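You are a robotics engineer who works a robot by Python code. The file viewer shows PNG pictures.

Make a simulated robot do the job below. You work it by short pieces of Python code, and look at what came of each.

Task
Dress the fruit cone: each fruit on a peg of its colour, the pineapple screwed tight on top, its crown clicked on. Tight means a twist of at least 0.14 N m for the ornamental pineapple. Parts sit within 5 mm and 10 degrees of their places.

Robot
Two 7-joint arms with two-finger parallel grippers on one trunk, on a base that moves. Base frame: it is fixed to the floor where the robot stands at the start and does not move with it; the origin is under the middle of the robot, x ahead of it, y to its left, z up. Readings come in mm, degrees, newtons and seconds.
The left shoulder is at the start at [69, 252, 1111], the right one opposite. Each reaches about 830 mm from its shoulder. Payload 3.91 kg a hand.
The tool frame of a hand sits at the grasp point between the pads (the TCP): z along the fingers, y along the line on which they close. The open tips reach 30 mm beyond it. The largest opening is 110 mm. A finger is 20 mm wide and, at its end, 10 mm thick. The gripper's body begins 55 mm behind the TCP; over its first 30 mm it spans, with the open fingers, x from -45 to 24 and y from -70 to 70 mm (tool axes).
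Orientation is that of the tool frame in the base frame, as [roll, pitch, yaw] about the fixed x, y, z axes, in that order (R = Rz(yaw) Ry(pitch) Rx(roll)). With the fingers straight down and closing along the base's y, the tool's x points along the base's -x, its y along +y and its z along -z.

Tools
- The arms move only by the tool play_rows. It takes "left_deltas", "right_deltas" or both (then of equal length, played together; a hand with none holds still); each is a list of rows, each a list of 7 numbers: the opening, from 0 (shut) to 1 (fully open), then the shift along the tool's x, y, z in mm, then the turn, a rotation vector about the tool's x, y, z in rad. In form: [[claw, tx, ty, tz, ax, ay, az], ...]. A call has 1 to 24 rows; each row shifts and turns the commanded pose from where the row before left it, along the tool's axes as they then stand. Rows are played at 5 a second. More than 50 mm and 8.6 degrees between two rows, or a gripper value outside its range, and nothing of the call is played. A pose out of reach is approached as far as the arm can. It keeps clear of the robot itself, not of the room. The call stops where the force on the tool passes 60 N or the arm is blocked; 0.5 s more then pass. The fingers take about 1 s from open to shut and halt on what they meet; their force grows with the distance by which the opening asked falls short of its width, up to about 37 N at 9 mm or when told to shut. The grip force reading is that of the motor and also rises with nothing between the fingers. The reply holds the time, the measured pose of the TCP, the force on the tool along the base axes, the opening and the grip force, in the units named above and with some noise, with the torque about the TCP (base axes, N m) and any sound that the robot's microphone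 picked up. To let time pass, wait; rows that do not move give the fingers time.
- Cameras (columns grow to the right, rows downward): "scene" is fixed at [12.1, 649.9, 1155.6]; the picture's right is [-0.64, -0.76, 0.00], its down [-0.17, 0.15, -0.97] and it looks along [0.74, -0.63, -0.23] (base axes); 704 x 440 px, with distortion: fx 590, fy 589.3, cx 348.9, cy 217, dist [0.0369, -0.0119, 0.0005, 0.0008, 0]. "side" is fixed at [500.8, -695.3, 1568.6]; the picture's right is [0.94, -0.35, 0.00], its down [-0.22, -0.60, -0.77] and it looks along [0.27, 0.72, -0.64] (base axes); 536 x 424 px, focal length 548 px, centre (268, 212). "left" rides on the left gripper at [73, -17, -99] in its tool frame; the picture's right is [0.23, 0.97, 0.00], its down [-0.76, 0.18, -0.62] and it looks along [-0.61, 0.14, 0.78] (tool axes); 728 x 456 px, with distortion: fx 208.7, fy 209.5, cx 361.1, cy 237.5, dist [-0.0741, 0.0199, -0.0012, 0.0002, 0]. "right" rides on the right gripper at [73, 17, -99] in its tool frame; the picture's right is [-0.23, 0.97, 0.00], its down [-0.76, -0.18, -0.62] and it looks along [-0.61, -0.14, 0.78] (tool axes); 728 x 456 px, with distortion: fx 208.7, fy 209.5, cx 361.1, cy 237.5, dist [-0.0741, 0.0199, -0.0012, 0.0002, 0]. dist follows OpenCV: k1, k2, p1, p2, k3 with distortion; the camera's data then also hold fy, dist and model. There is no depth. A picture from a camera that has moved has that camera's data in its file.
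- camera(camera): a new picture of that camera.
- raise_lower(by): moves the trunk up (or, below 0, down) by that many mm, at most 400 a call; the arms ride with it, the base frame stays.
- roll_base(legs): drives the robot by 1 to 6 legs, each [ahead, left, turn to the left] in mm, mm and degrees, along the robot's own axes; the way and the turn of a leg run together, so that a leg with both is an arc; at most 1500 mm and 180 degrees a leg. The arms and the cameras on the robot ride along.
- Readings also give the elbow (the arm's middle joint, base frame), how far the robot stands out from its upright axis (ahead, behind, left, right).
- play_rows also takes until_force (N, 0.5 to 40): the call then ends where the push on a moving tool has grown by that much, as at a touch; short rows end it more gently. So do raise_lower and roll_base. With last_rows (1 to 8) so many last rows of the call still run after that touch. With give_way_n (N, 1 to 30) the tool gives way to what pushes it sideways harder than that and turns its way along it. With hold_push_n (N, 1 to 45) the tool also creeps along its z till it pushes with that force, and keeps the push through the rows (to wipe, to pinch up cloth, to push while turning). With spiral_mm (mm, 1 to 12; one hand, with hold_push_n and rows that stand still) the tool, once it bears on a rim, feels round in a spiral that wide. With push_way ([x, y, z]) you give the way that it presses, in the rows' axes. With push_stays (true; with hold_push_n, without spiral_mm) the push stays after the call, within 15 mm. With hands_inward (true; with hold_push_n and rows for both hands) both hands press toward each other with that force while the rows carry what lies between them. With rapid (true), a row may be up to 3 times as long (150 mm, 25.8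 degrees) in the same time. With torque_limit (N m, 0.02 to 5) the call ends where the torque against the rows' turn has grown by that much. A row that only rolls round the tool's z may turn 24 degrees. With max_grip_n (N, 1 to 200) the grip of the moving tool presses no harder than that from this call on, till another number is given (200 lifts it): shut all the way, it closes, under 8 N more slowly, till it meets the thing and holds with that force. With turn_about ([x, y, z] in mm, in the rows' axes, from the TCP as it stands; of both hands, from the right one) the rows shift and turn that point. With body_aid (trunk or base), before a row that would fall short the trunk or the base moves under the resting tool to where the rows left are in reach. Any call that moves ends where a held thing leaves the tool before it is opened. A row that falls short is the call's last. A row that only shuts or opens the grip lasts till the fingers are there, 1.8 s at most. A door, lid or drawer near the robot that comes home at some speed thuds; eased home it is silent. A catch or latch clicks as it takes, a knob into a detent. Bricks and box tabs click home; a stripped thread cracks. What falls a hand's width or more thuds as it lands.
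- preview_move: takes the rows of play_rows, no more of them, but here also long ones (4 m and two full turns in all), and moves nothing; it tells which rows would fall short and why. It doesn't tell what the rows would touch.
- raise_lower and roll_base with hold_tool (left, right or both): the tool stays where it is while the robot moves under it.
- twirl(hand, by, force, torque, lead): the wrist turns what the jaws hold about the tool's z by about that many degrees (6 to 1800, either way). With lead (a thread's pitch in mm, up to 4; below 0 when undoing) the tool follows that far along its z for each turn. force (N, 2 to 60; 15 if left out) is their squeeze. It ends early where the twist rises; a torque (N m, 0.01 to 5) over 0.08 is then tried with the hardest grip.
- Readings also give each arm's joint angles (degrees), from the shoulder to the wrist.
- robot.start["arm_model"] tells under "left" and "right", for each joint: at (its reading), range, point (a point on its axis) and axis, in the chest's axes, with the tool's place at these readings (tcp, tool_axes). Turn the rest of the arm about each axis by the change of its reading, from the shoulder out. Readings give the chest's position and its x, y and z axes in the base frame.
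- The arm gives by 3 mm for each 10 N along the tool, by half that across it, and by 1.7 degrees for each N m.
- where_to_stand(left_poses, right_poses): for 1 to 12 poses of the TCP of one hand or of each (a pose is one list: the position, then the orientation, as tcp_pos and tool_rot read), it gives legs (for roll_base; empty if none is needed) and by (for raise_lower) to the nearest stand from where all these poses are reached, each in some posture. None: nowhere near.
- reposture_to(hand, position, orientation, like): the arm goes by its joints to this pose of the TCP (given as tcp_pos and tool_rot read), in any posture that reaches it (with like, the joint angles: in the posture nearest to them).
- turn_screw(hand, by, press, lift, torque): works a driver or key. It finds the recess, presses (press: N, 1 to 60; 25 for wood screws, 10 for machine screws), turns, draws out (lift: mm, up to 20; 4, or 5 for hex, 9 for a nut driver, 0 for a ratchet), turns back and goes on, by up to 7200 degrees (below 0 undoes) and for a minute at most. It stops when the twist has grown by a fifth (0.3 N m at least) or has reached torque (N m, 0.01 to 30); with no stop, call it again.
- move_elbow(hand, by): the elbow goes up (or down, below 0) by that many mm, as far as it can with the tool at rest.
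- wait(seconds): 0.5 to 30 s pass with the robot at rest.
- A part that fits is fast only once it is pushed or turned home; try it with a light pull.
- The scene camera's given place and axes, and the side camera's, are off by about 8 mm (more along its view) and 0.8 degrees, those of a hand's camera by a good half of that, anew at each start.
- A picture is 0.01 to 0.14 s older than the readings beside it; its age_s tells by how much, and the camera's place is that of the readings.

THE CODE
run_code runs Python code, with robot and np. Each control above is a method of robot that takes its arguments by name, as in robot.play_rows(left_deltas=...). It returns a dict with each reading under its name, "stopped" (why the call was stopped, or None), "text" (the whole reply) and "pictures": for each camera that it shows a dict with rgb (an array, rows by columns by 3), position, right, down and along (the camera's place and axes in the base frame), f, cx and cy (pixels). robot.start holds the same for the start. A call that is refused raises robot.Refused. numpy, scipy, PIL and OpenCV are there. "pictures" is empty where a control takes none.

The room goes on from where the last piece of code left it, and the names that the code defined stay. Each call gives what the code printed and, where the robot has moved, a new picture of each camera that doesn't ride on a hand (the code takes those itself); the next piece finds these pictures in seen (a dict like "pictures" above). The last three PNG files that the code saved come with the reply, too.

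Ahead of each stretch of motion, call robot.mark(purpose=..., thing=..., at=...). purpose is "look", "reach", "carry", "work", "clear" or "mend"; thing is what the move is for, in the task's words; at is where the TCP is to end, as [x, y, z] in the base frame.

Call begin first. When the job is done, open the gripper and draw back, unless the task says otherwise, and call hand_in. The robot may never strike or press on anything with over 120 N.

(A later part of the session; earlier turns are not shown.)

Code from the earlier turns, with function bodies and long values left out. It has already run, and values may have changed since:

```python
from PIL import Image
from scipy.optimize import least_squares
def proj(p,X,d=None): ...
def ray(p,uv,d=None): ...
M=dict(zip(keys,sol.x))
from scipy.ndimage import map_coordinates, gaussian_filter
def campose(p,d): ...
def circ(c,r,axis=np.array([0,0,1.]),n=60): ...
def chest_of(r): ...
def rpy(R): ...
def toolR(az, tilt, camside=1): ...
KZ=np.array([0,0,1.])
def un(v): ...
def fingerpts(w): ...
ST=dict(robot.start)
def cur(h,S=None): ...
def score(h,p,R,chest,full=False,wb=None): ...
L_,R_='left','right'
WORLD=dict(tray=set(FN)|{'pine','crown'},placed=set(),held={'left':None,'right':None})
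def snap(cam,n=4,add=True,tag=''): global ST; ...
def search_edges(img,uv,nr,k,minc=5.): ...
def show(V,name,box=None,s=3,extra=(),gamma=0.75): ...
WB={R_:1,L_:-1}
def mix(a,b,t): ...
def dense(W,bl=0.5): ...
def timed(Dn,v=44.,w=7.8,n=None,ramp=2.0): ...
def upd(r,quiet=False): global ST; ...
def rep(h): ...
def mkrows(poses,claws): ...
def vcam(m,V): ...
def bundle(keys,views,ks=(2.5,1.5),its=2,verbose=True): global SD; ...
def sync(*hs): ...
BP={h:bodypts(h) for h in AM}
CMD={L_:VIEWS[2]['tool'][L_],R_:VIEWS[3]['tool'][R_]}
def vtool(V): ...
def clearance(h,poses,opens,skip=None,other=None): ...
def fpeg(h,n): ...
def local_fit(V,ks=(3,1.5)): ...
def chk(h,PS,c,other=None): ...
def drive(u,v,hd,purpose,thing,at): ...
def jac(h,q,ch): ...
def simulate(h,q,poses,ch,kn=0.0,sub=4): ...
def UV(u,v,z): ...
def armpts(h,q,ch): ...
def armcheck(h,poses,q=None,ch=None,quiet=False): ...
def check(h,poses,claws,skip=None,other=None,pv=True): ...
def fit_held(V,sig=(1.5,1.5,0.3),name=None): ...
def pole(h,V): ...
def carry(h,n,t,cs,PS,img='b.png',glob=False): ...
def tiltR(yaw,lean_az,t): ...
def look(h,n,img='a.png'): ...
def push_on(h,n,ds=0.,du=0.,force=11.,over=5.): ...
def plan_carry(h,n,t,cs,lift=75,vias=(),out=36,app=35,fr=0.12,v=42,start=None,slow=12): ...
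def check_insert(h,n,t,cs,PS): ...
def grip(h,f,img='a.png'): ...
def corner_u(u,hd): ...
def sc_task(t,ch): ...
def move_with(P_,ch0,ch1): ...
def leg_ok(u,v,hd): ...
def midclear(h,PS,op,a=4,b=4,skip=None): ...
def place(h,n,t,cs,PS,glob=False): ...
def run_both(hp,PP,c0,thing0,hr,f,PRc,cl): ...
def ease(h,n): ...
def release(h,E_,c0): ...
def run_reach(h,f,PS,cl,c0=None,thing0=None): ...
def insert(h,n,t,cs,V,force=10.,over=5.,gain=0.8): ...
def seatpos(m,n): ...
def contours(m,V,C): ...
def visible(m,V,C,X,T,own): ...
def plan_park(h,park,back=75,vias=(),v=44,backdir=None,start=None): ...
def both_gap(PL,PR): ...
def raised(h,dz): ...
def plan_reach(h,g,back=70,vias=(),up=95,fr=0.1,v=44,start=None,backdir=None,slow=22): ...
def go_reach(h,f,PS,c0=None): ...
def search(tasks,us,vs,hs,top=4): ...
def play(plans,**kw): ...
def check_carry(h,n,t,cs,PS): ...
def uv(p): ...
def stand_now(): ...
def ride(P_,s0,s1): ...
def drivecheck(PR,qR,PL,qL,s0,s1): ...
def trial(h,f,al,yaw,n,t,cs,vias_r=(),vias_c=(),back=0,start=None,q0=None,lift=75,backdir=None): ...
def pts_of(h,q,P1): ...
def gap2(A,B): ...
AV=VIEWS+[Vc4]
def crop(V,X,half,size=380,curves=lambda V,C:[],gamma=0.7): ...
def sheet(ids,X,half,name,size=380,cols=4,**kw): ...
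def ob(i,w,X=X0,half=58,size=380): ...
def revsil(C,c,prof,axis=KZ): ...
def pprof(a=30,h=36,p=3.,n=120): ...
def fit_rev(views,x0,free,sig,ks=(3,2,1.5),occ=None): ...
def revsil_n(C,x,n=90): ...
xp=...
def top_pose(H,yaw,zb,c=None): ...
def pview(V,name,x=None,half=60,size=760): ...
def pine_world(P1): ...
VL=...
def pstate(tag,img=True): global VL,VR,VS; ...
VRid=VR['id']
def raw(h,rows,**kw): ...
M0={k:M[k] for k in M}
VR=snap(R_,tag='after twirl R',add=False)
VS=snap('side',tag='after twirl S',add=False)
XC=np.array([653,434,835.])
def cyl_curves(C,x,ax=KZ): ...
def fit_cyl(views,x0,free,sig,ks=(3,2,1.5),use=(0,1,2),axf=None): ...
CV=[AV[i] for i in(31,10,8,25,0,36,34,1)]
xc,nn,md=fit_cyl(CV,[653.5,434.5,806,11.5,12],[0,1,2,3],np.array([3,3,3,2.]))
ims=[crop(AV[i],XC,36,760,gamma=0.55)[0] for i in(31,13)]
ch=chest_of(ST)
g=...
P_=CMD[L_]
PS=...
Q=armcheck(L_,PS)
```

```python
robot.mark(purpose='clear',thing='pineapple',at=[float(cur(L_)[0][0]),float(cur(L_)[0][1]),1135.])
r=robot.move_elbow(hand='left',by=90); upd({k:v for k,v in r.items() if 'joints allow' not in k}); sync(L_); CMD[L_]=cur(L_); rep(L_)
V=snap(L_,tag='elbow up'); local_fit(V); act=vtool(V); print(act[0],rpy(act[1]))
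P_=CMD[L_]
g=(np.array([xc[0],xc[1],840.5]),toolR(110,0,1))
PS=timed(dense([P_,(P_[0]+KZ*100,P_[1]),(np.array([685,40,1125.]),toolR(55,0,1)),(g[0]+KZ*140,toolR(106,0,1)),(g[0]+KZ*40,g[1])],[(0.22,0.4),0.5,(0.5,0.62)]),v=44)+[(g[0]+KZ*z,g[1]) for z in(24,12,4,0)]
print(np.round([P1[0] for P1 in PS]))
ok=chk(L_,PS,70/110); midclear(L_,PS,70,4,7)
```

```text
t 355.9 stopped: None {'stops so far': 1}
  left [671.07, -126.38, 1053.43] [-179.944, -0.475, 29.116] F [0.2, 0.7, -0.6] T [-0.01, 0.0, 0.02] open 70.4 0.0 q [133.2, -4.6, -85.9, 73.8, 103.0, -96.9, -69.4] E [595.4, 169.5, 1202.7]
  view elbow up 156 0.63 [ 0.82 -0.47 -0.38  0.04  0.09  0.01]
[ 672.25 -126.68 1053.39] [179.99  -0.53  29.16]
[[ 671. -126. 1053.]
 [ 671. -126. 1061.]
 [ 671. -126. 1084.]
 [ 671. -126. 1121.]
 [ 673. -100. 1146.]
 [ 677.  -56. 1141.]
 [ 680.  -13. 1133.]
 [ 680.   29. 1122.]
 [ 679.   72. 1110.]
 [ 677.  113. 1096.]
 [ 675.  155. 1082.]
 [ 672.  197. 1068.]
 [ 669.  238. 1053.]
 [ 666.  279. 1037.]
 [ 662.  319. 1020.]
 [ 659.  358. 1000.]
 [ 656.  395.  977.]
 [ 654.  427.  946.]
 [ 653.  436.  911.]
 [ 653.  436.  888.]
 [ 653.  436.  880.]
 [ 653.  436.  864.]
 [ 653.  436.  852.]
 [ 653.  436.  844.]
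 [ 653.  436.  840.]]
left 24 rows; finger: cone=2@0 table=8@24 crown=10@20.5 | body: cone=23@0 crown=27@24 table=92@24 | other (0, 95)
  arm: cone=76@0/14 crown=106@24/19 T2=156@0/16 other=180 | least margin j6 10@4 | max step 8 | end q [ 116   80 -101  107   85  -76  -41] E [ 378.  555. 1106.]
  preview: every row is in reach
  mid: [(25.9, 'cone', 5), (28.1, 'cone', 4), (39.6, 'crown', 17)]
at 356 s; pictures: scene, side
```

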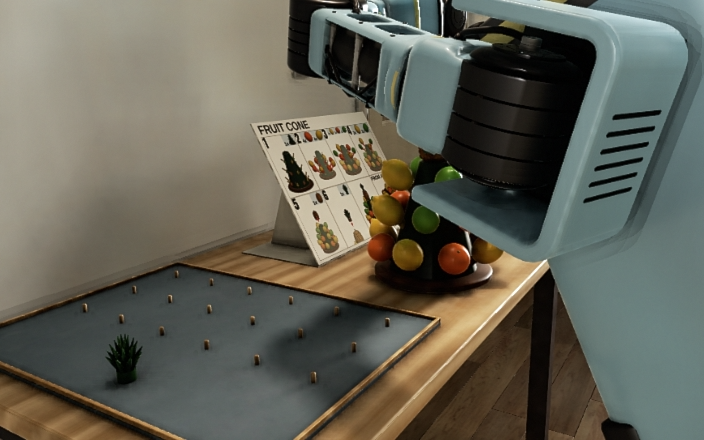

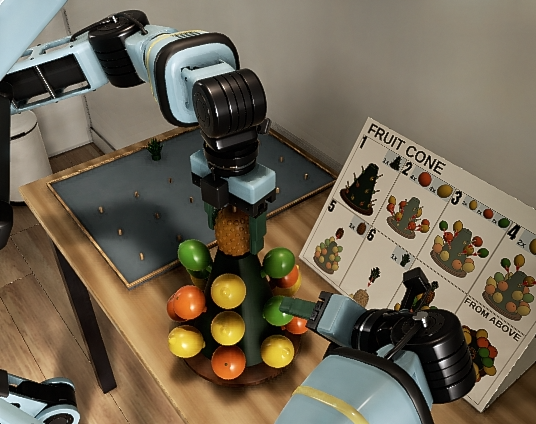

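```python
PS=PS[:-4]+[(g[0]+KZ*z,g[1]) for z in(24,13,5,2)]
n=len(PS)-1; c=70.4/110; cl=c+(60/110-c)*np.clip((np.arange(1,n+1)/n-0.35)/0.25,0,1)
robot.mark(purpose='reach',thing='crown',at=[float(v) for v in g[0]])
r=play({L_:(PS,cl)})
Vc=snap(L_,tag='at crown',add=False); Vsc=snap('scene',tag='at crown sc',add=False); Vsd=snap('side',tag='at crown sd',add=False)
p,R=vtool(Vc); print('collar bottom in tool',R.T@(xc[:3]-p))
def fing(V,h=L_):
    p,R=V['tool'][h]; w=V['open'][h]/2
    return [np.array([[x,s*w,z] for s in(1,-1) for x in(-10,10) for z in(30,25,20,10,0)])@R.T+p]
ims=[crop(V,XC-KZ*10,42,500,curves=lambda V,C:cyl_curves(C,xc)+fing(Vc),gamma=0.55)[0] for V in(Vc,Vsc,Vsd)]; Image.fromarray(np.hstack(ims)).save('a.png')
```

```text
t 361.0 stopped: - {'stops so far': 1}
  left [653.39, 435.74, 841.26] [-179.954, -0.214, 109.859] F [-0.8, 0.0, -0.3] T [0.03, -0.01, 0.02] open 61.1 0.0 q [119.1, 79.3, -105.3, 106.3, 85.8, -75.9, -40.9] E [381.5, 555.1, 1108.6]
   off target [ 0.5 -0.5 -1.2] [ 0.19  0.12 -0.14]
collar bottom in tool [ 0.5  -0.26 35.51]
at 361 s; pictures: scene, side, a.png
```

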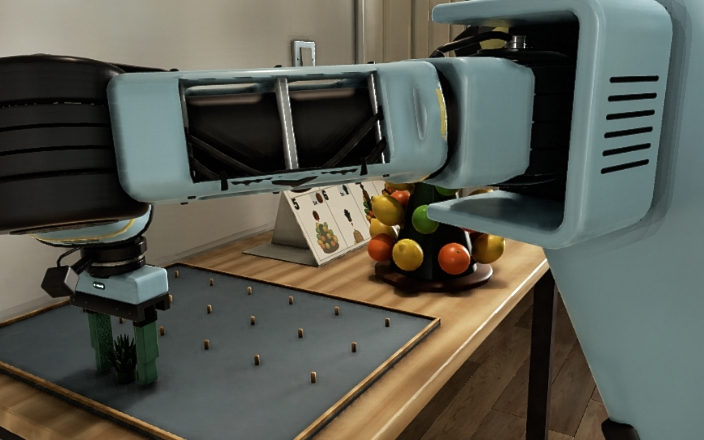

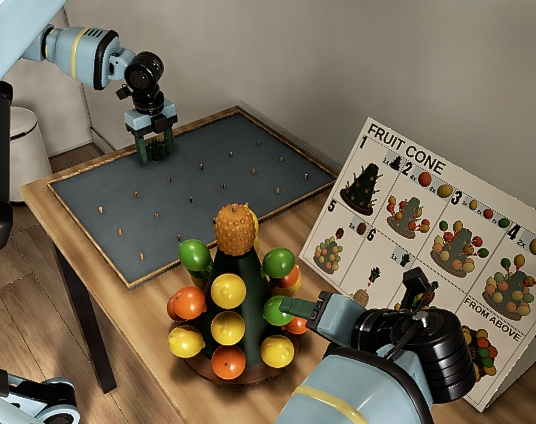

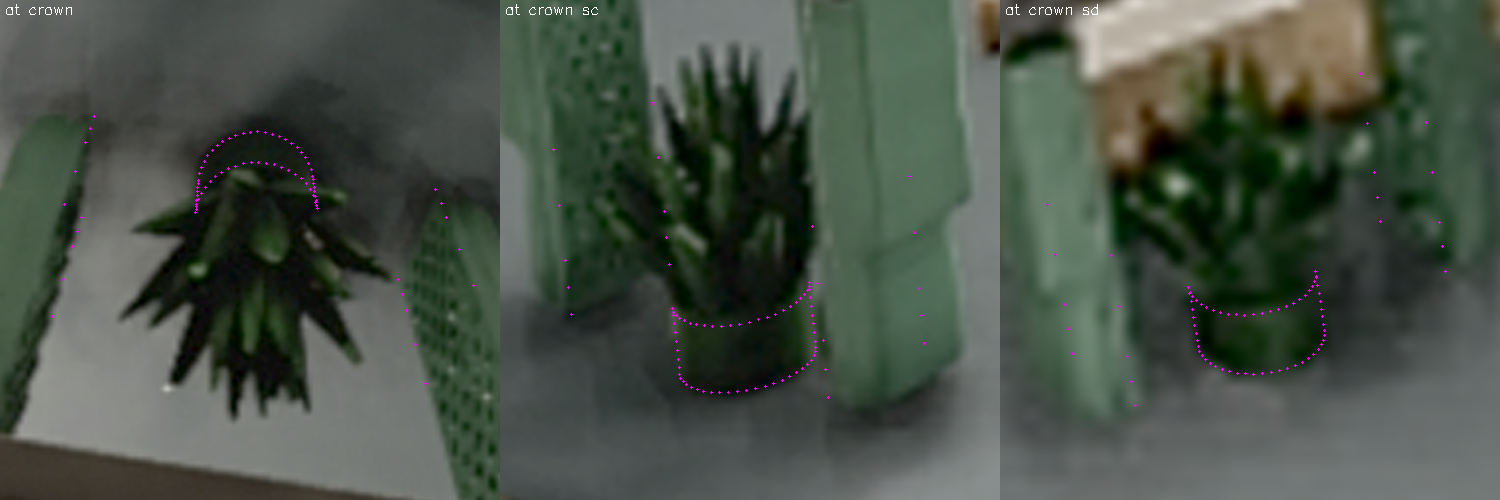

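```python
P_=CMD[L_]; T=(P_[0]-KZ*1.5,P_[1])
r=play({L_:([P_,T,T],[48/110,0])},contact=True,max_grip_n=20)
Vc2=snap(L_,tag='hold crown',add=False); Vsc=snap('scene',tag='hold crown sc',add=False); Vsd=snap('side',tag='hold crown sd',add=False)
p,R=vtool(Vc2); print('collar bottom in tool',R.T@(xc[:3]-p))
ims=[crop(V,XC-KZ*10,42,500,curves=lambda V,C:cyl_curves(C,xc)+fing(Vc2),gamma=0.55)[0] for V in(Vc2,Vsc,Vsd)]; Image.fromarray(np.hstack(ims)).save('a.png')
```

```text
t 362.6 stopped: - {'stops so far': 1}
  left [653.67, 435.22, 838.35] [-179.928, -0.219, 109.702] F [0.1, 0.0, 0.8] T [0.0, 0.01, -0.01] open 35.5 17.7 q [118.9, 79.3, -105.3, 106.2, 85.7, -75.8, -40.9] E [381.5, 555.1, 1108.6]
   off target [ 0.4 -0.7 -1.8] [ 0.14  0.12 -0.27]
collar bottom in tool [ 1.09 -0.34 32.6 ]
at 363 s; pictures: scene, side, a.png
```

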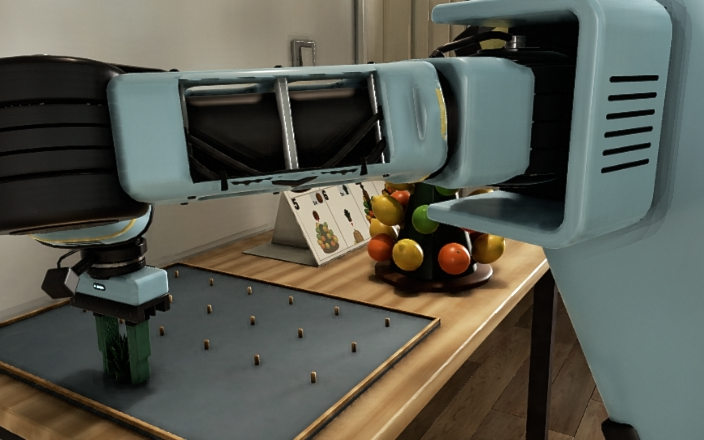

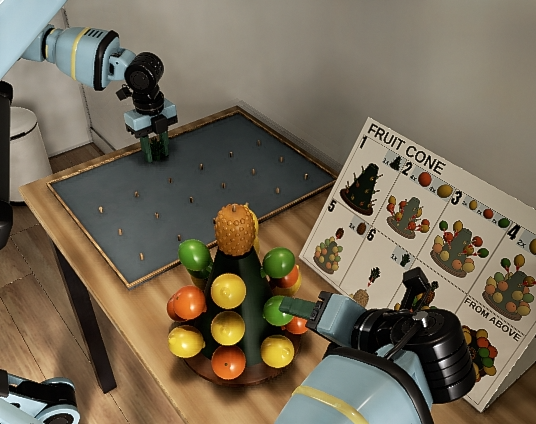

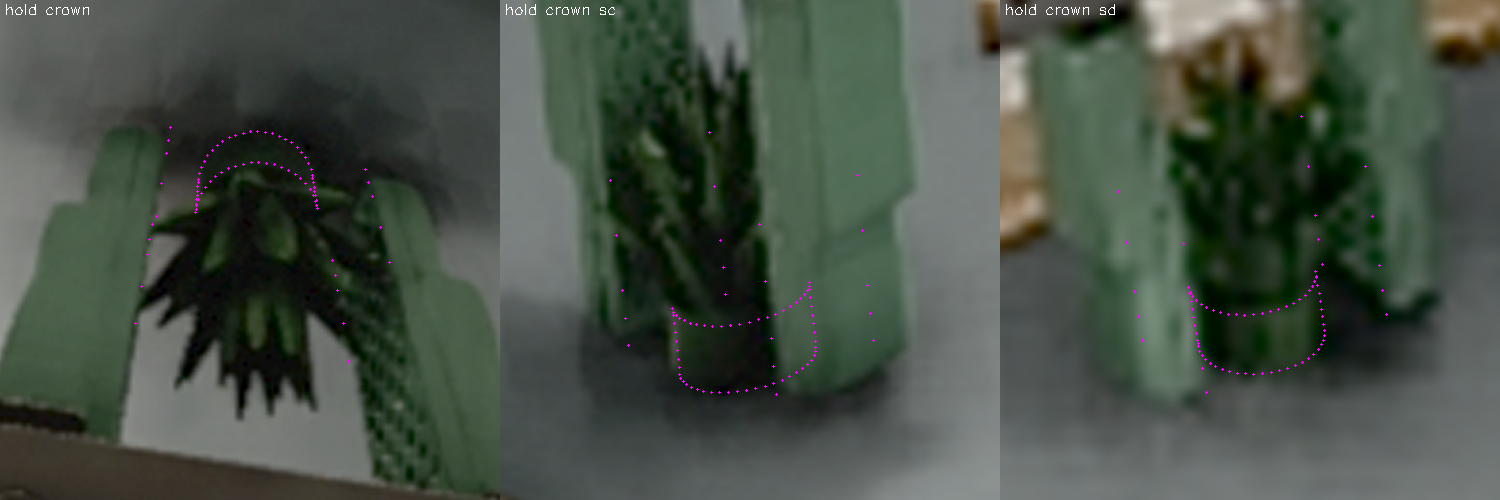

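```python
VR=snap(R_,8,tag='pin R',add=False); VR['id']=VRid; VS=snap('side',8,tag='pin S',add=False)
xq,nn,md=fit_rev([VR,VS],np.r_[M['cx'],M['cy'],1038.5,xp[3:]],[0,1,2],np.array([2,2,2.])); print(xq,nn,md)
XP=np.array([M['cx'],M['cy'],1076.])
cv=lambda V,C:[revsil_n(C,xq),circ([M['cx'],M['cy'],xq[2]+45],2.4,KZ,10),circ([M['cx'],M['cy'],xq[2]+35.5],2.4,KZ,10)]
Image.fromarray(np.hstack([crop(V,XP,28,700,cv)[0] for V in(VR,VS)])).save('a.png')
p,R=vtool(Vc2); CR=dict(f='crown',c=np.array([0.8,-0.1,33.2]),ax=R.T@KZ,a=10.6,h=0.1)   # c: the middle of the collar's underside
WORLD['held'][L_]=CR; WORLD['tray'].discard('crown'); WORLD['top']=80.5
ZP=xq[2]+35.5
P_=CMD[L_]; T=top_pose(CR,110,ZP+18)
PC=timed(dense([P_,(P_[0]+KZ*100,P_[1]),(np.array([678,80,1135.]),toolR(110,0,1)),(T[0]+KZ*38,T[1]),(T[0]+KZ*12,T[1])],[(0.6,0.5),0.5,(0.3,0.9)]),v=42)+[(T[0]+KZ*6,T[1]),T]
ok=check(L_,PC,0); midclear(L_,PC,38,3,4); both_gap(PC,[cur(R_)]); print(np.round([P1[0] for P1 in PC]))
```

```text
[ 672.07 -127.86 1039.38   28.46   34.4     3.16    0.      0.  ] [74, 89] 0.6804448825946305
left 21 rows; finger: table=7@0 cone=12@21 T0=94@21 | body: table=92@0 cone=97@21 T0=162@21 | held: table=4@0 cone=9@21 T2=97@21 | other (21, 162)
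  arm: cone=142@21/14 table=172@0/19 T2=219@21/15 other=230 | least margin j6 13@17 | max step 9 | end q [144  -7 -89  66 114 -99   6] E [ 574.  158. 1257.]
  preview: every row is in reach
  mid: [(35.2, 'cone', 17), (37.2, 'cone', 16), (40.3, 'cone', 15)]
gap between arms [515, 515, 515, 515, 514, 512, 510, 494, 461, 429, 399, 370, 343, 317, 284, 250, 218, 185, 160, 154, 151, 149]
[[ 653.  436.  840.]
 [ 653.  436.  850.]
 [ 653.  436.  878.]
 [ 654.  422.  917.]
 [ 656.  394.  948.]
 [ 658.  361.  974.]
 [ 661.  326.  997.]
 [ 663.  290. 1019.]
 [ 666.  254. 1040.]
 [ 668.  217. 1059.]
 [ 671.  179. 1078.]
 [ 672.  141. 1096.]
 [ 674.  103. 1113.]
 [ 675.   63. 1127.]
 [ 676.   23. 1140.]
 [ 675.  -18. 1149.]
 [ 674.  -59. 1154.]
 [ 673. -101. 1158.]
 [ 672. -126. 1147.]
 [ 672. -128. 1138.]
 [ 672. -128. 1132.]
 [ 672. -128. 1126.]]
at 363 s; pictures: scene, side, a.png
```

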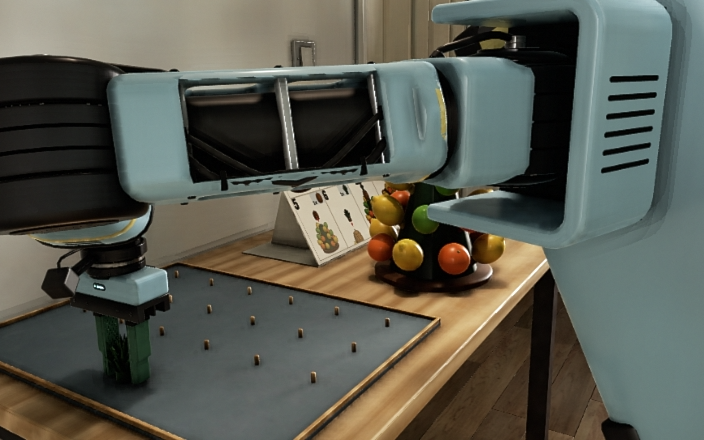

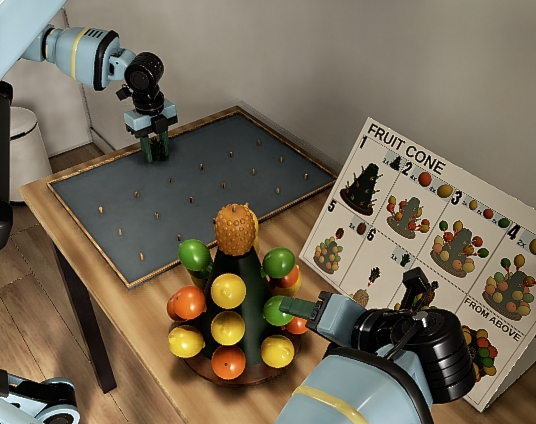

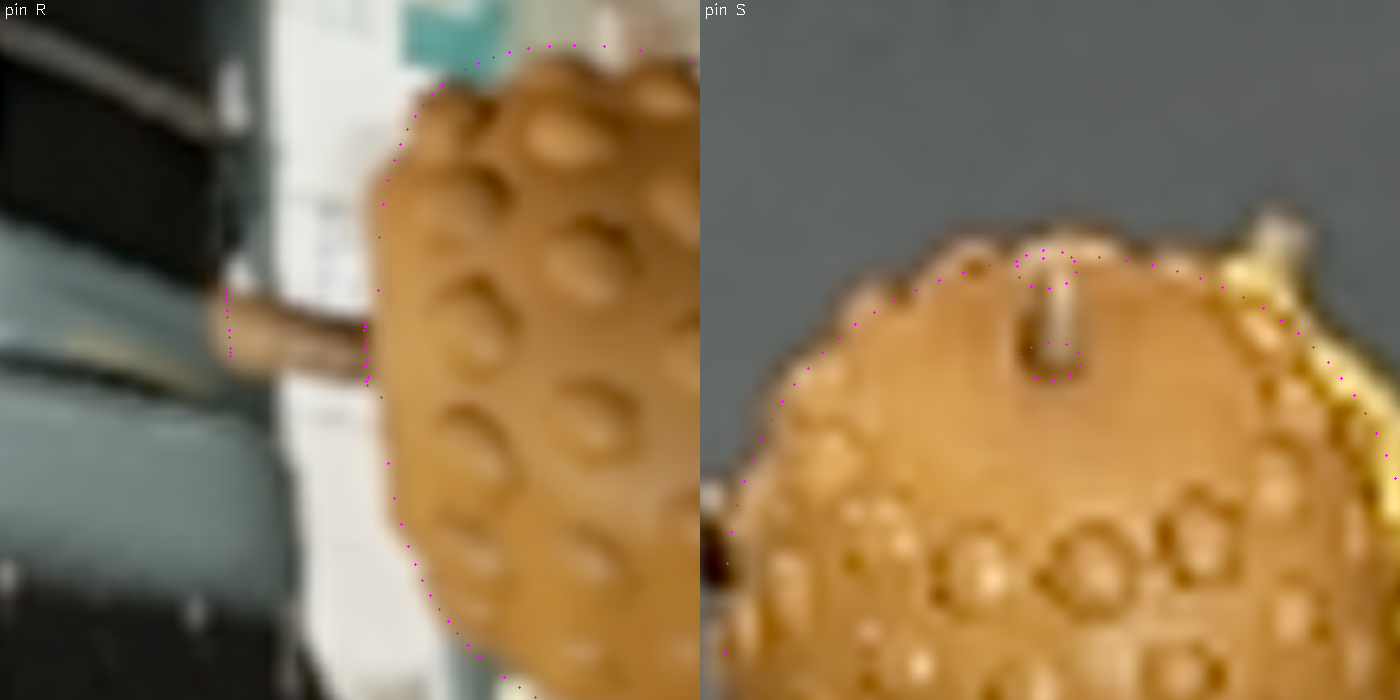

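```python
def cstate(tag,xw=None,fit=True):
    global VL,VR,VS
    VL=snap(L_,6,tag=tag); local_fit(VL); VR=snap(R_,8,tag=tag+' R',add=False); VR['id']=VRid; VS=snap('side',8,tag=tag+' S',add=False)
    p,R=vtool(VL); a=R@CR['ax']; x=np.r_[p+R@CR['c'],10.6,12,a[0]/a[2],a[1]/a[2]]; print('crown by the hand',x[:3].round(2),np.degrees(x[5:]).round(2),'tool',p.round(2),rpy(R).round(2))
    axf=lambda x:un(np.r_[x[5:7],1])
    cv=lambda V,C:cyl_curves(C,x,axf(x))+[circ([M['cx'],M['cy'],1085.2],2.4,KZ,10),x[:3]+np.outer([25,35,45,55],axf(x))]
    Image.fromarray(np.hstack([crop(V,x[:3]+KZ*12,45,510,cv,0.6)[0] for V in(VL,VR,VS)])).save('a.png')
    Image.fromarray(np.hstack([crop(V,x[:3]+KZ*2,24,510,cv,0.55)[0] for V in(VL,VR,VS)])).save('b.png')
    return x
if ok:
    robot.mark(purpose='carry',thing='crown',at=[float(v) for v in top_pose(CR,110,ZP)[0]])
    r=play({L_:(PC+[PC[-1]],0)})
    x=cstate('pre pin')
```

```text
t 367.2 stopped: - {'stops so far': 1}
  left [670.91, -129.22, 1128.21] [-179.776, -0.293, 109.736] F [0.5, 0.4, -0.1] T [0.03, -0.03, -0.01] open 35.5 18.2 q [145.3, -6.9, -89.7, 64.8, 115.6, -98.5, 5.3] E [568.2, 157.9, 1259.6]
   off target [-1.1 -1.4  2.1] [ 0.02  0.17 -0.26]
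  view pre pin 206 0.58 [ 0.55 -0.25 -0.06  0.03  0.15  0.01]
crown by the hand [ 671.01 -127.62 1094.88] [ 0.08 -0.11] tool [ 671.5  -128.5  1128.07] [-179.89   -0.35  109.82]
at 367 s; pictures: scene, side, a.png, b.png
```

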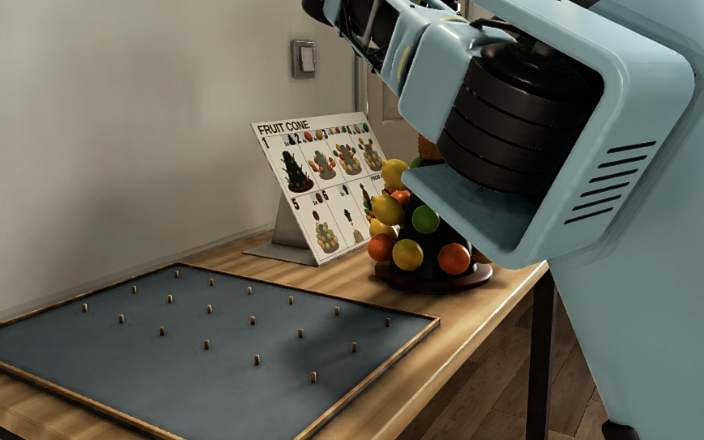

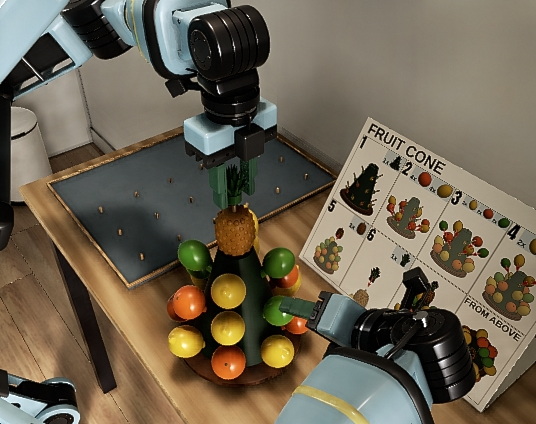

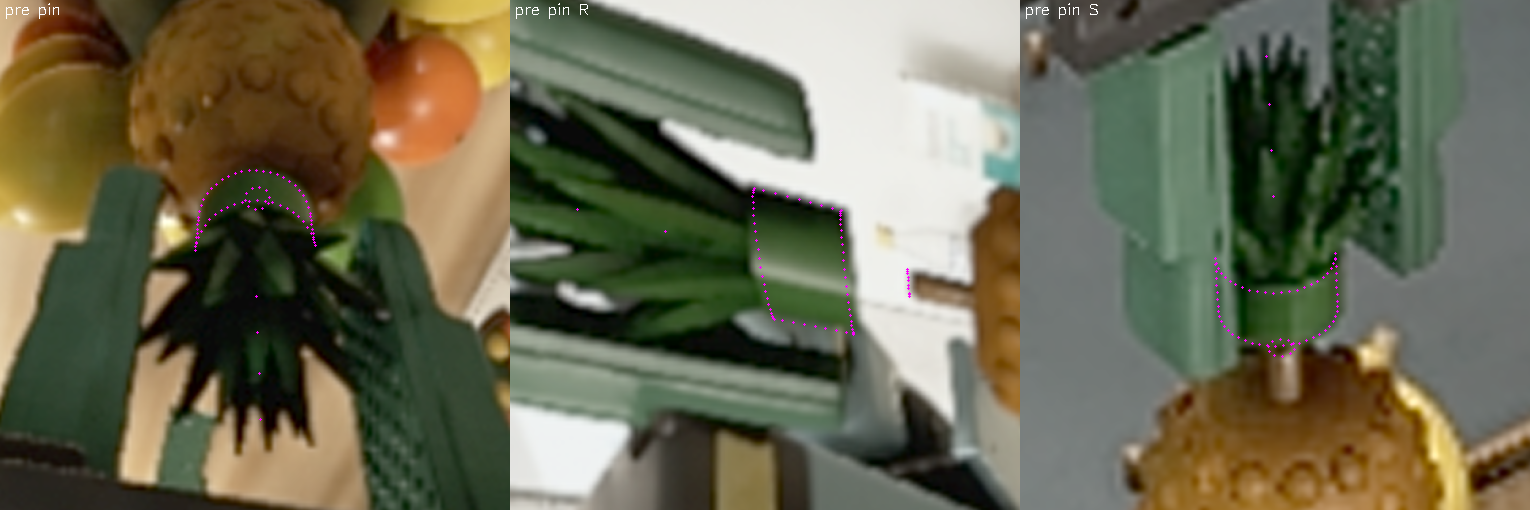

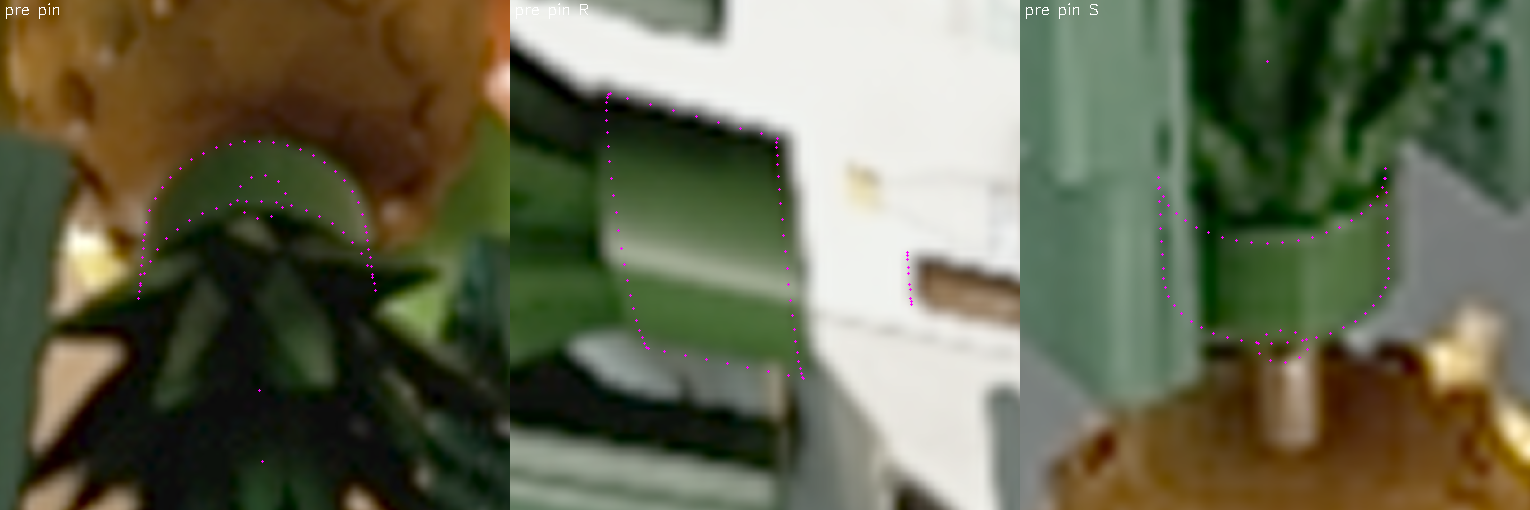

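```python
robot.mark(purpose='work',thing='crown',at=[float(v) for v in top_pose(CR,110,ZP)[0]])
P_=CMD[L_]; print(P_[0]-cur(L_)[0])
lat=np.array([-0.1,0.1,0])
ps=[P_]+[(P_[0]+lat-KZ*z,P_[1]) for z in(3,6,8.5,10.5,12.5,14.5,16.5,18.5,20.5,22.5,24.5,26)]
r=play({L_:(ps,0)},until_force=16,contact=True,max_grip_n=30)
print([l for l in r['text'].split('\n') if 'sound' in l or 'stopp' in l or 'click' in l])
x=cstate('pressed')
```

```text
[ 0.37  0.49 -0.75]
t 369.9 stopped: - {'heard': 'snap', 'stops so far': 1}
  left [670.55, -127.55, 1107.47] [-179.914, -0.039, 109.883] F [0.1, -2.7, 15.5] T [0.13, 0.02, 0.01] open 35.7 28.8 q [144.2, -6.1, -91.5, 67.6, 115.2, -95.7, 6.2] E [577.1, 165.1, 1251.1]
   off target [-0.6  1.1  6. ] [-0.18 -0.08 -0.06]
[]
  view pressed 197 0.61 [ 0.46  0.35 -0.13 -0.03  0.13  0.04]
crown by the hand [ 670.98 -126.6  1074.64] [-0.18  0.13] tool [ 671.32 -127.35 1107.84] [179.95  -0.04 109.94]
at 370 s; pictures: scene, side, a.png, b.png
```

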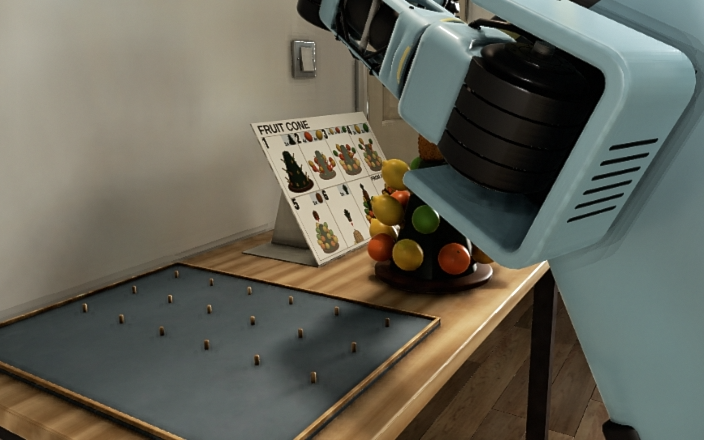

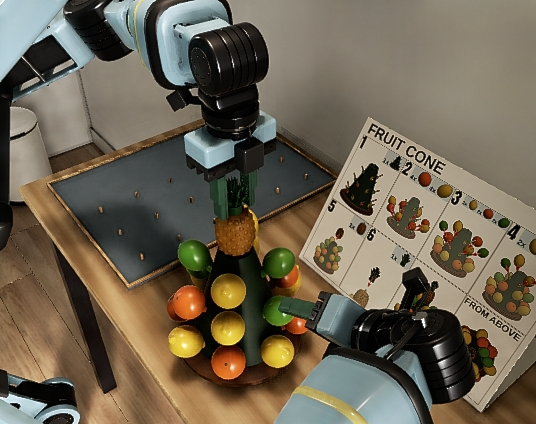

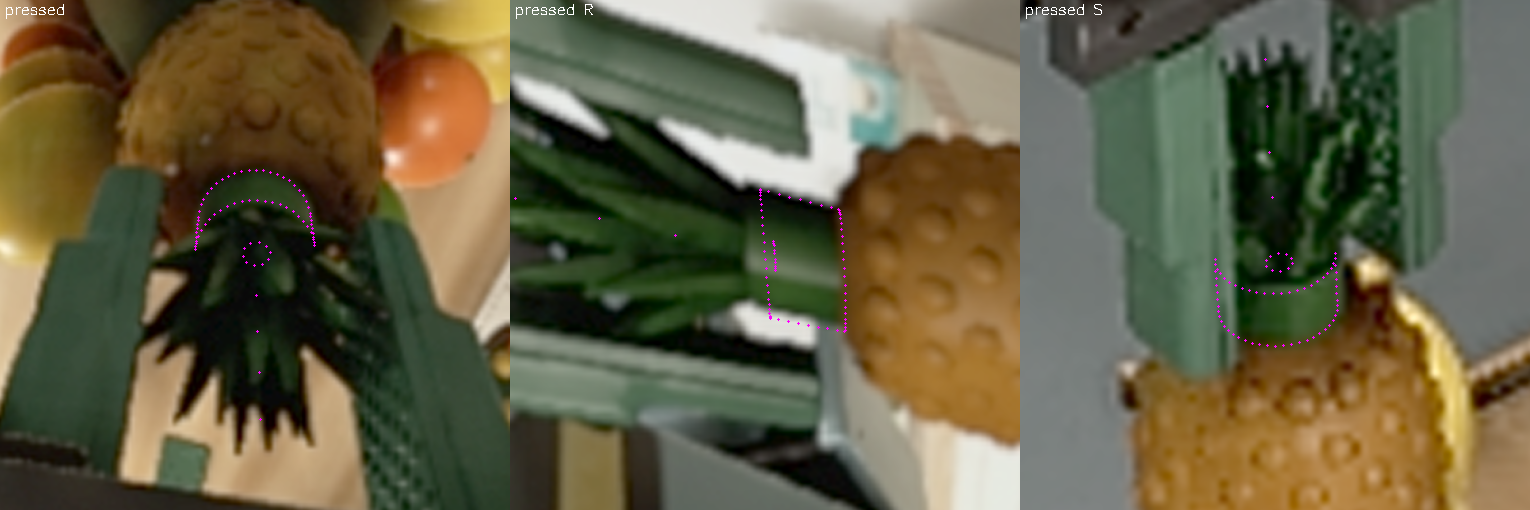

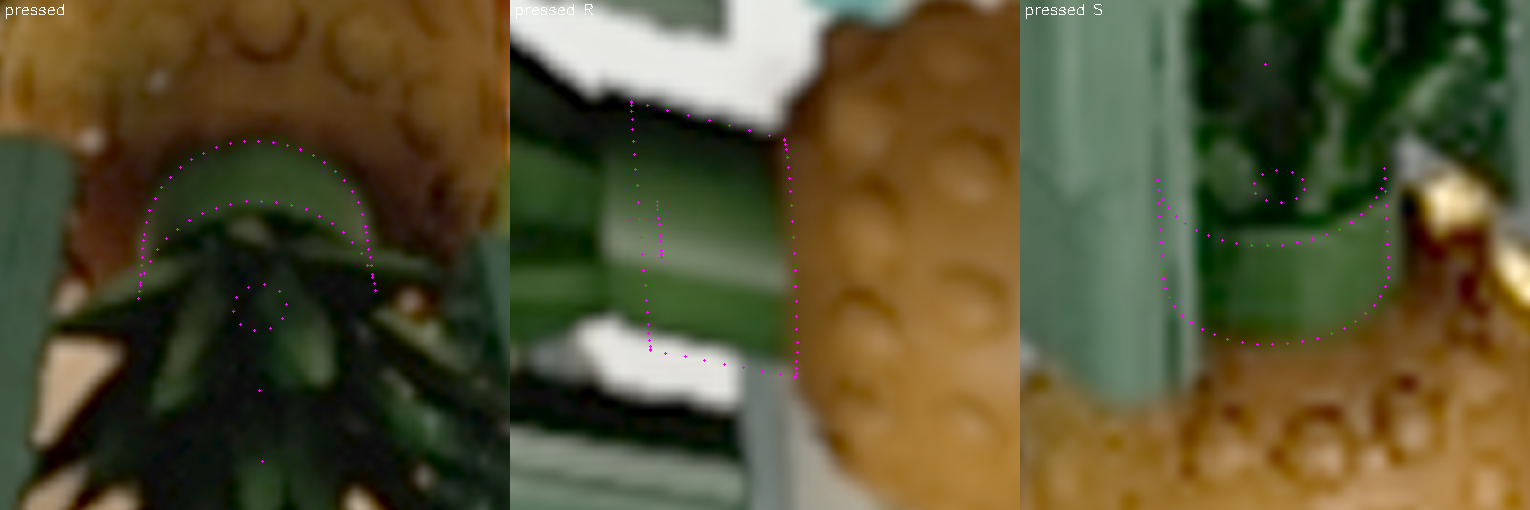

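```python
P_=CMD[L_]; lat=np.array([0,-0.3,0])
ps=[P_]+[(P_[0]+lat+KZ*z,P_[1]) for z in(2.5,4.5,5.6,5.6,5.6,5.6)]
r=play({L_:(ps,0)},contact=True); print(r.get('left_mean force'),r.get('heard'))
x=cstate('pull')
```

```text
t 371.2 stopped: - {'stops so far': 1}
  left [670.6, -127.7, 1107.51] [-179.869, -0.155, 109.876] F [0.4, -0.7, 2.5] T [0.02, -0.04, 0.0] open 35.7 29.2 q [144.2, -6.2, -91.4, 67.5, 115.2, -95.9, 6.3] E [570.3, 160.6, 1256.3]
   off target [-0.6  1.2  0.4] [-0.08 -0.   -0.07]
[-0.4, -0.71, 2.17] None
  view pull 198 0.59 [ 0.47  0.36 -0.13 -0.04  0.13  0.06]
crown by the hand [ 671.   -126.71 1074.7 ] [-0.11  0.04] tool [ 671.39 -127.51 1107.9 ] [179.98  -0.15 109.91]
at 371 s; pictures: scene, side, a.png, b.png
```

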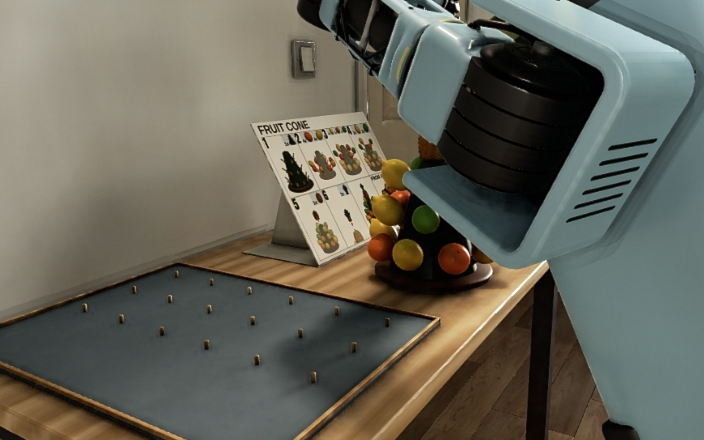

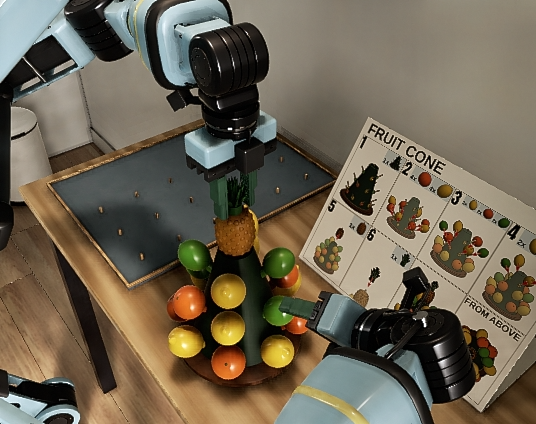

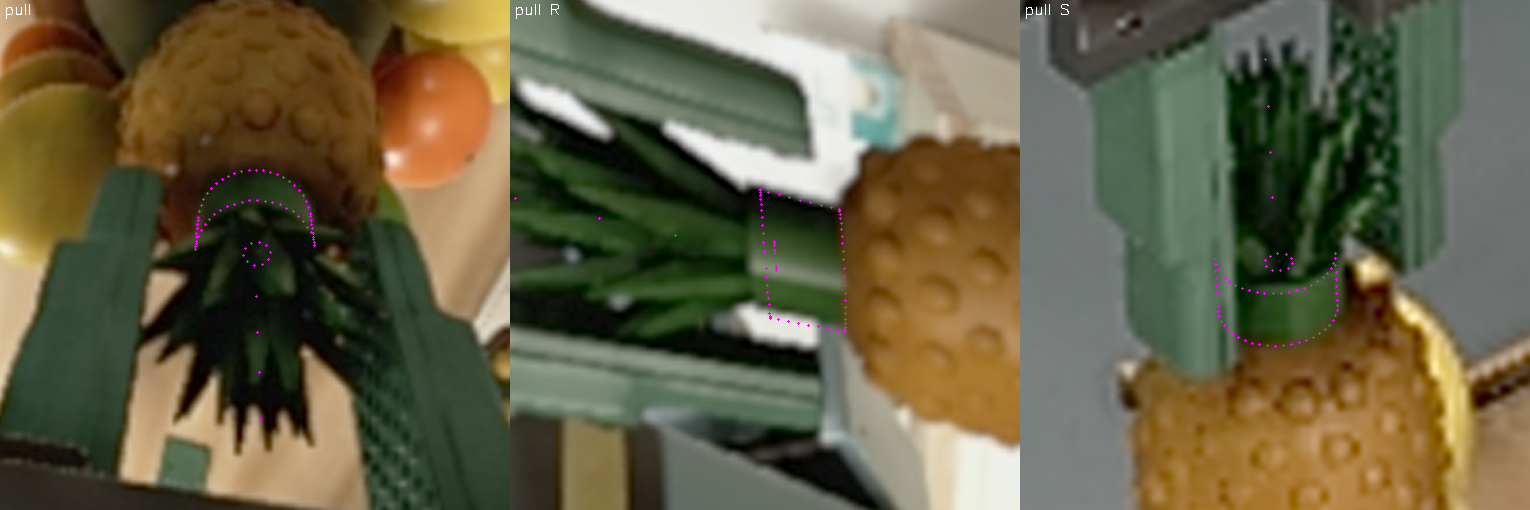

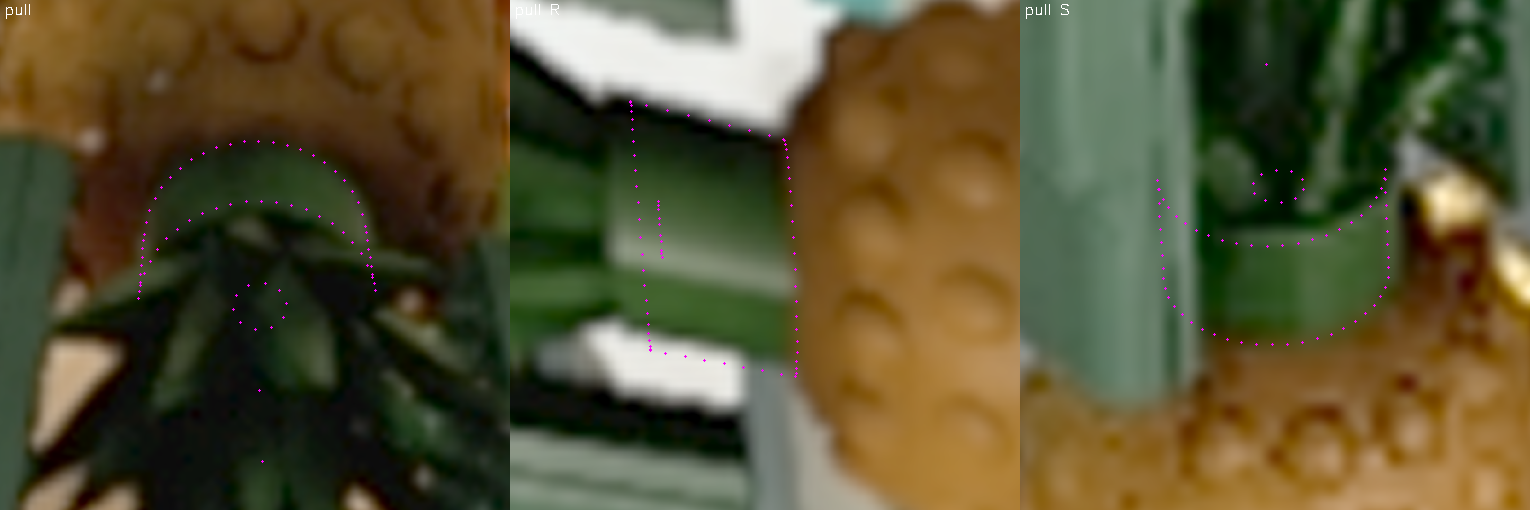

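```python
P_=CMD[L_]
ps=[P_]+[(P_[0]+KZ*z,P_[1]) for z in(1.2,2.3,2.3,2.3,2.3)]
r=play({L_:(ps,0)},contact=True); print(r.get('left_mean force'),r.get('heard'))
x=cstate('pull 2')
```

```text
t 372.3 stopped: - {'stops so far': 1}
  left [671.59, -129.01, 1107.66] [-179.985, -0.146, 109.781] F [-1.0, -0.5, -2.9] T [0.03, -0.08, 0.0] open 35.7 29.0 q [144.2, -6.2, -91.3, 67.5, 115.2, -96.0, 6.3] E [570.3, 160.6, 1256.3]
   off target [ 0.4 -0.1 -1.7] [-0.05 -0.11 -0.17]
[-0.57, 0.0, -2.9] None
  view pull 2 184 0.44 [ 0.3  -0.34 -0.47  0.1   0.08 -0.  ]
crown by the hand [ 671.2  -127.27 1074.5 ] [-0.08 -0.07] tool [ 671.6  -128.13 1107.7 ] [179.98  -0.26 109.83]
at 372 s; pictures: scene, side, a.png, b.png
```

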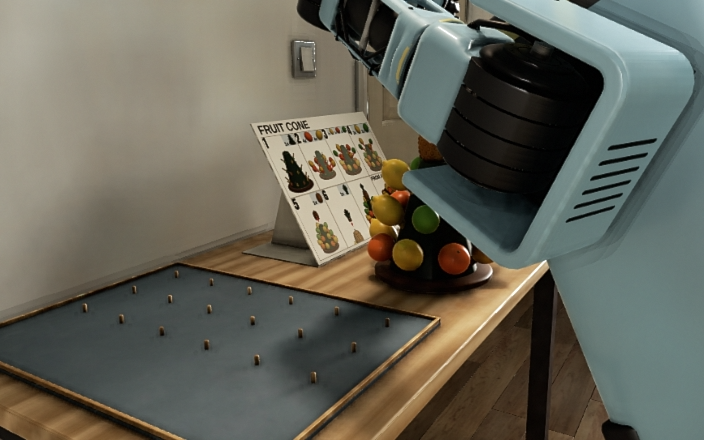

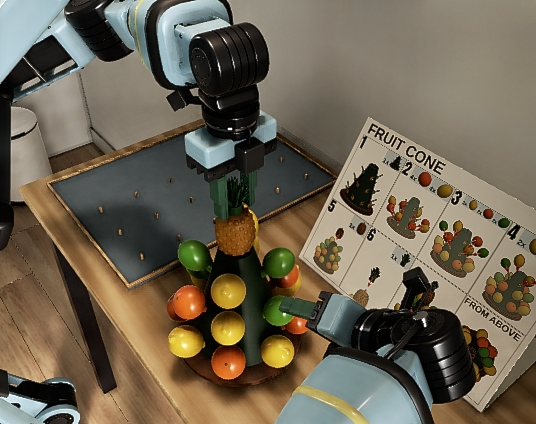

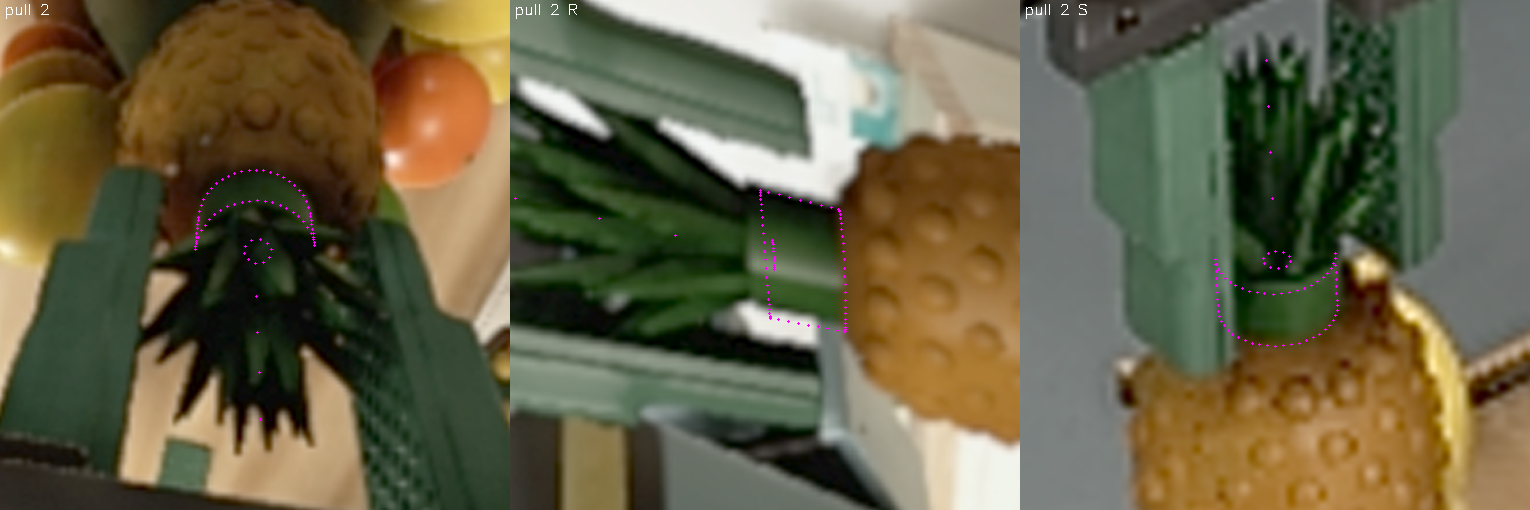

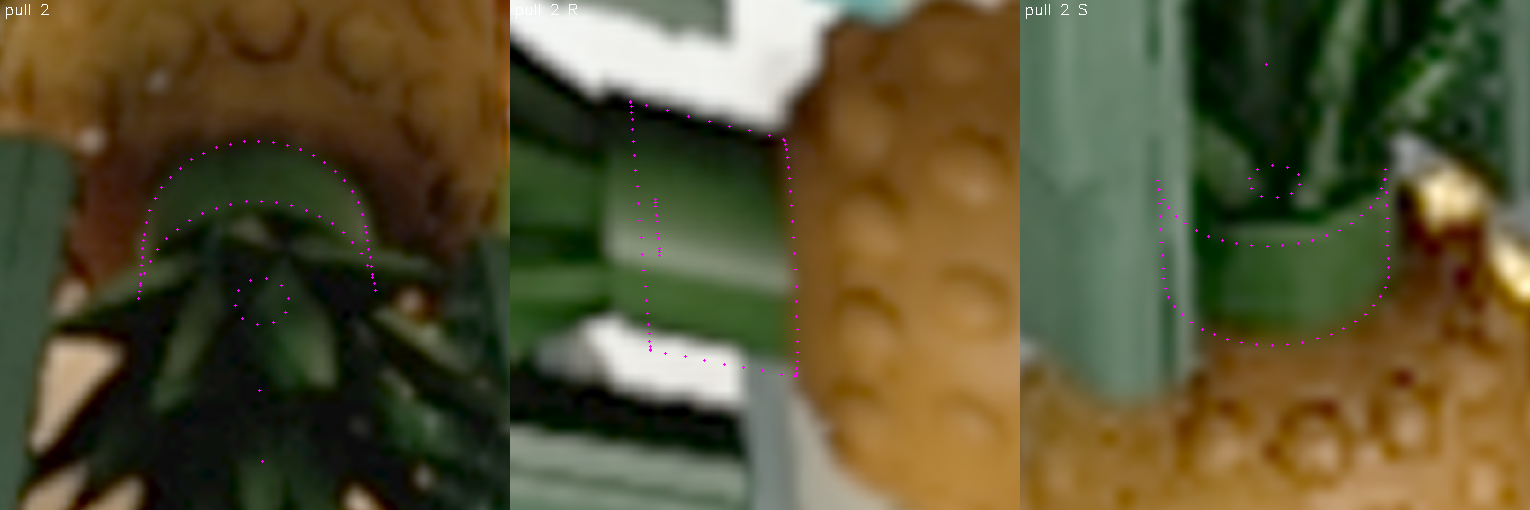

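```python
WORLD['held'][L_]=None; WORLD['top']=None
print('right now:',clearance(R_,[cur(R_),cur(R_)],58))
P_=(CMD[L_][0]-KZ*1.2,CMD[L_][1]); ex=P_[1][:,0]
park=(np.array([640,170,1120.]),toolR(110,0,1))
PL=timed(dense([P_,(P_[0]+ex*70+KZ*25,P_[1]),park],[(0.3,0.5)]),v=40)
def sd_top(X):
    r=np.hypot(X[:,0]-M['cx'],X[:,1]-M['cy']); z=X[:,2]
    return min(np.maximum(r-29.5,z-1075).min(),np.maximum(r-22,z-1132).min())
print([round(sd_top(np.vstack([fingerpts(70),BP[L_]])@R.T+p)) for a,b in zip(PL[:-1],PL[1:]) for p,R in(a,mix(a,b,0.5))])
ok=chk(L_,PL,70/110)
Q_=CMD[R_]; PR=timed(dense([Q_,(Q_[0]-Q_[1][:,2]*75,Q_[1])],[]),n=len(PL)-1)
ok2=chk(R_,PR,58/110); print('right after:',clearance(R_,[PR[-1],PR[-1]],58)); print(len(PL),len(PR),ok,ok2)
```

```text
right now: finger: T0=67@0 M1=69@0 T1=84@0 | body: T0=140@0 M1=153@0 T1=153@0 | other (1, 155)
[4, 5, 6, 10, 15, 23, 37, 51, 53, 58, 77, 96, 108, 127, 146, 164, 183, 195, 207, 211]
left 10 rows; finger: cone=63@0 T0=72@0 T2=73@1 | body: T0=145@0 cone=147@0 T2=147@0 | other (0, 155)
  arm: cone=200@0/14 T2=208@0/15 T3=216@0/16 other=218 | least margin j6 13@10 | max step 8 | end q [ 147   45  -89  111  116 -102    0] E [ 515.  442. 1235.]
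  preview: every row is in reach
right 10 rows; finger: T0=64@0 M1=66@0 T1=81@0 | body: T0=137@0 M1=150@0 T1=150@0 | other (0, 153)
  arm: T0=207@0/16 M0=224@0/16 cone=227@1/16 other=230 | least margin j6 14@10 | max step 3 | end q [121  52 -87  62 -33 101 -37] E [ 487. -518. 1123.]
  preview: every row is in reach
right after: finger: T0=132@0 M1=140@0 T1=146@0 | body: table=200@0 cone=208@0 T0=209@0 | other (1, 204)
11 11 True True
at 372 s; pictures: scene, side
```

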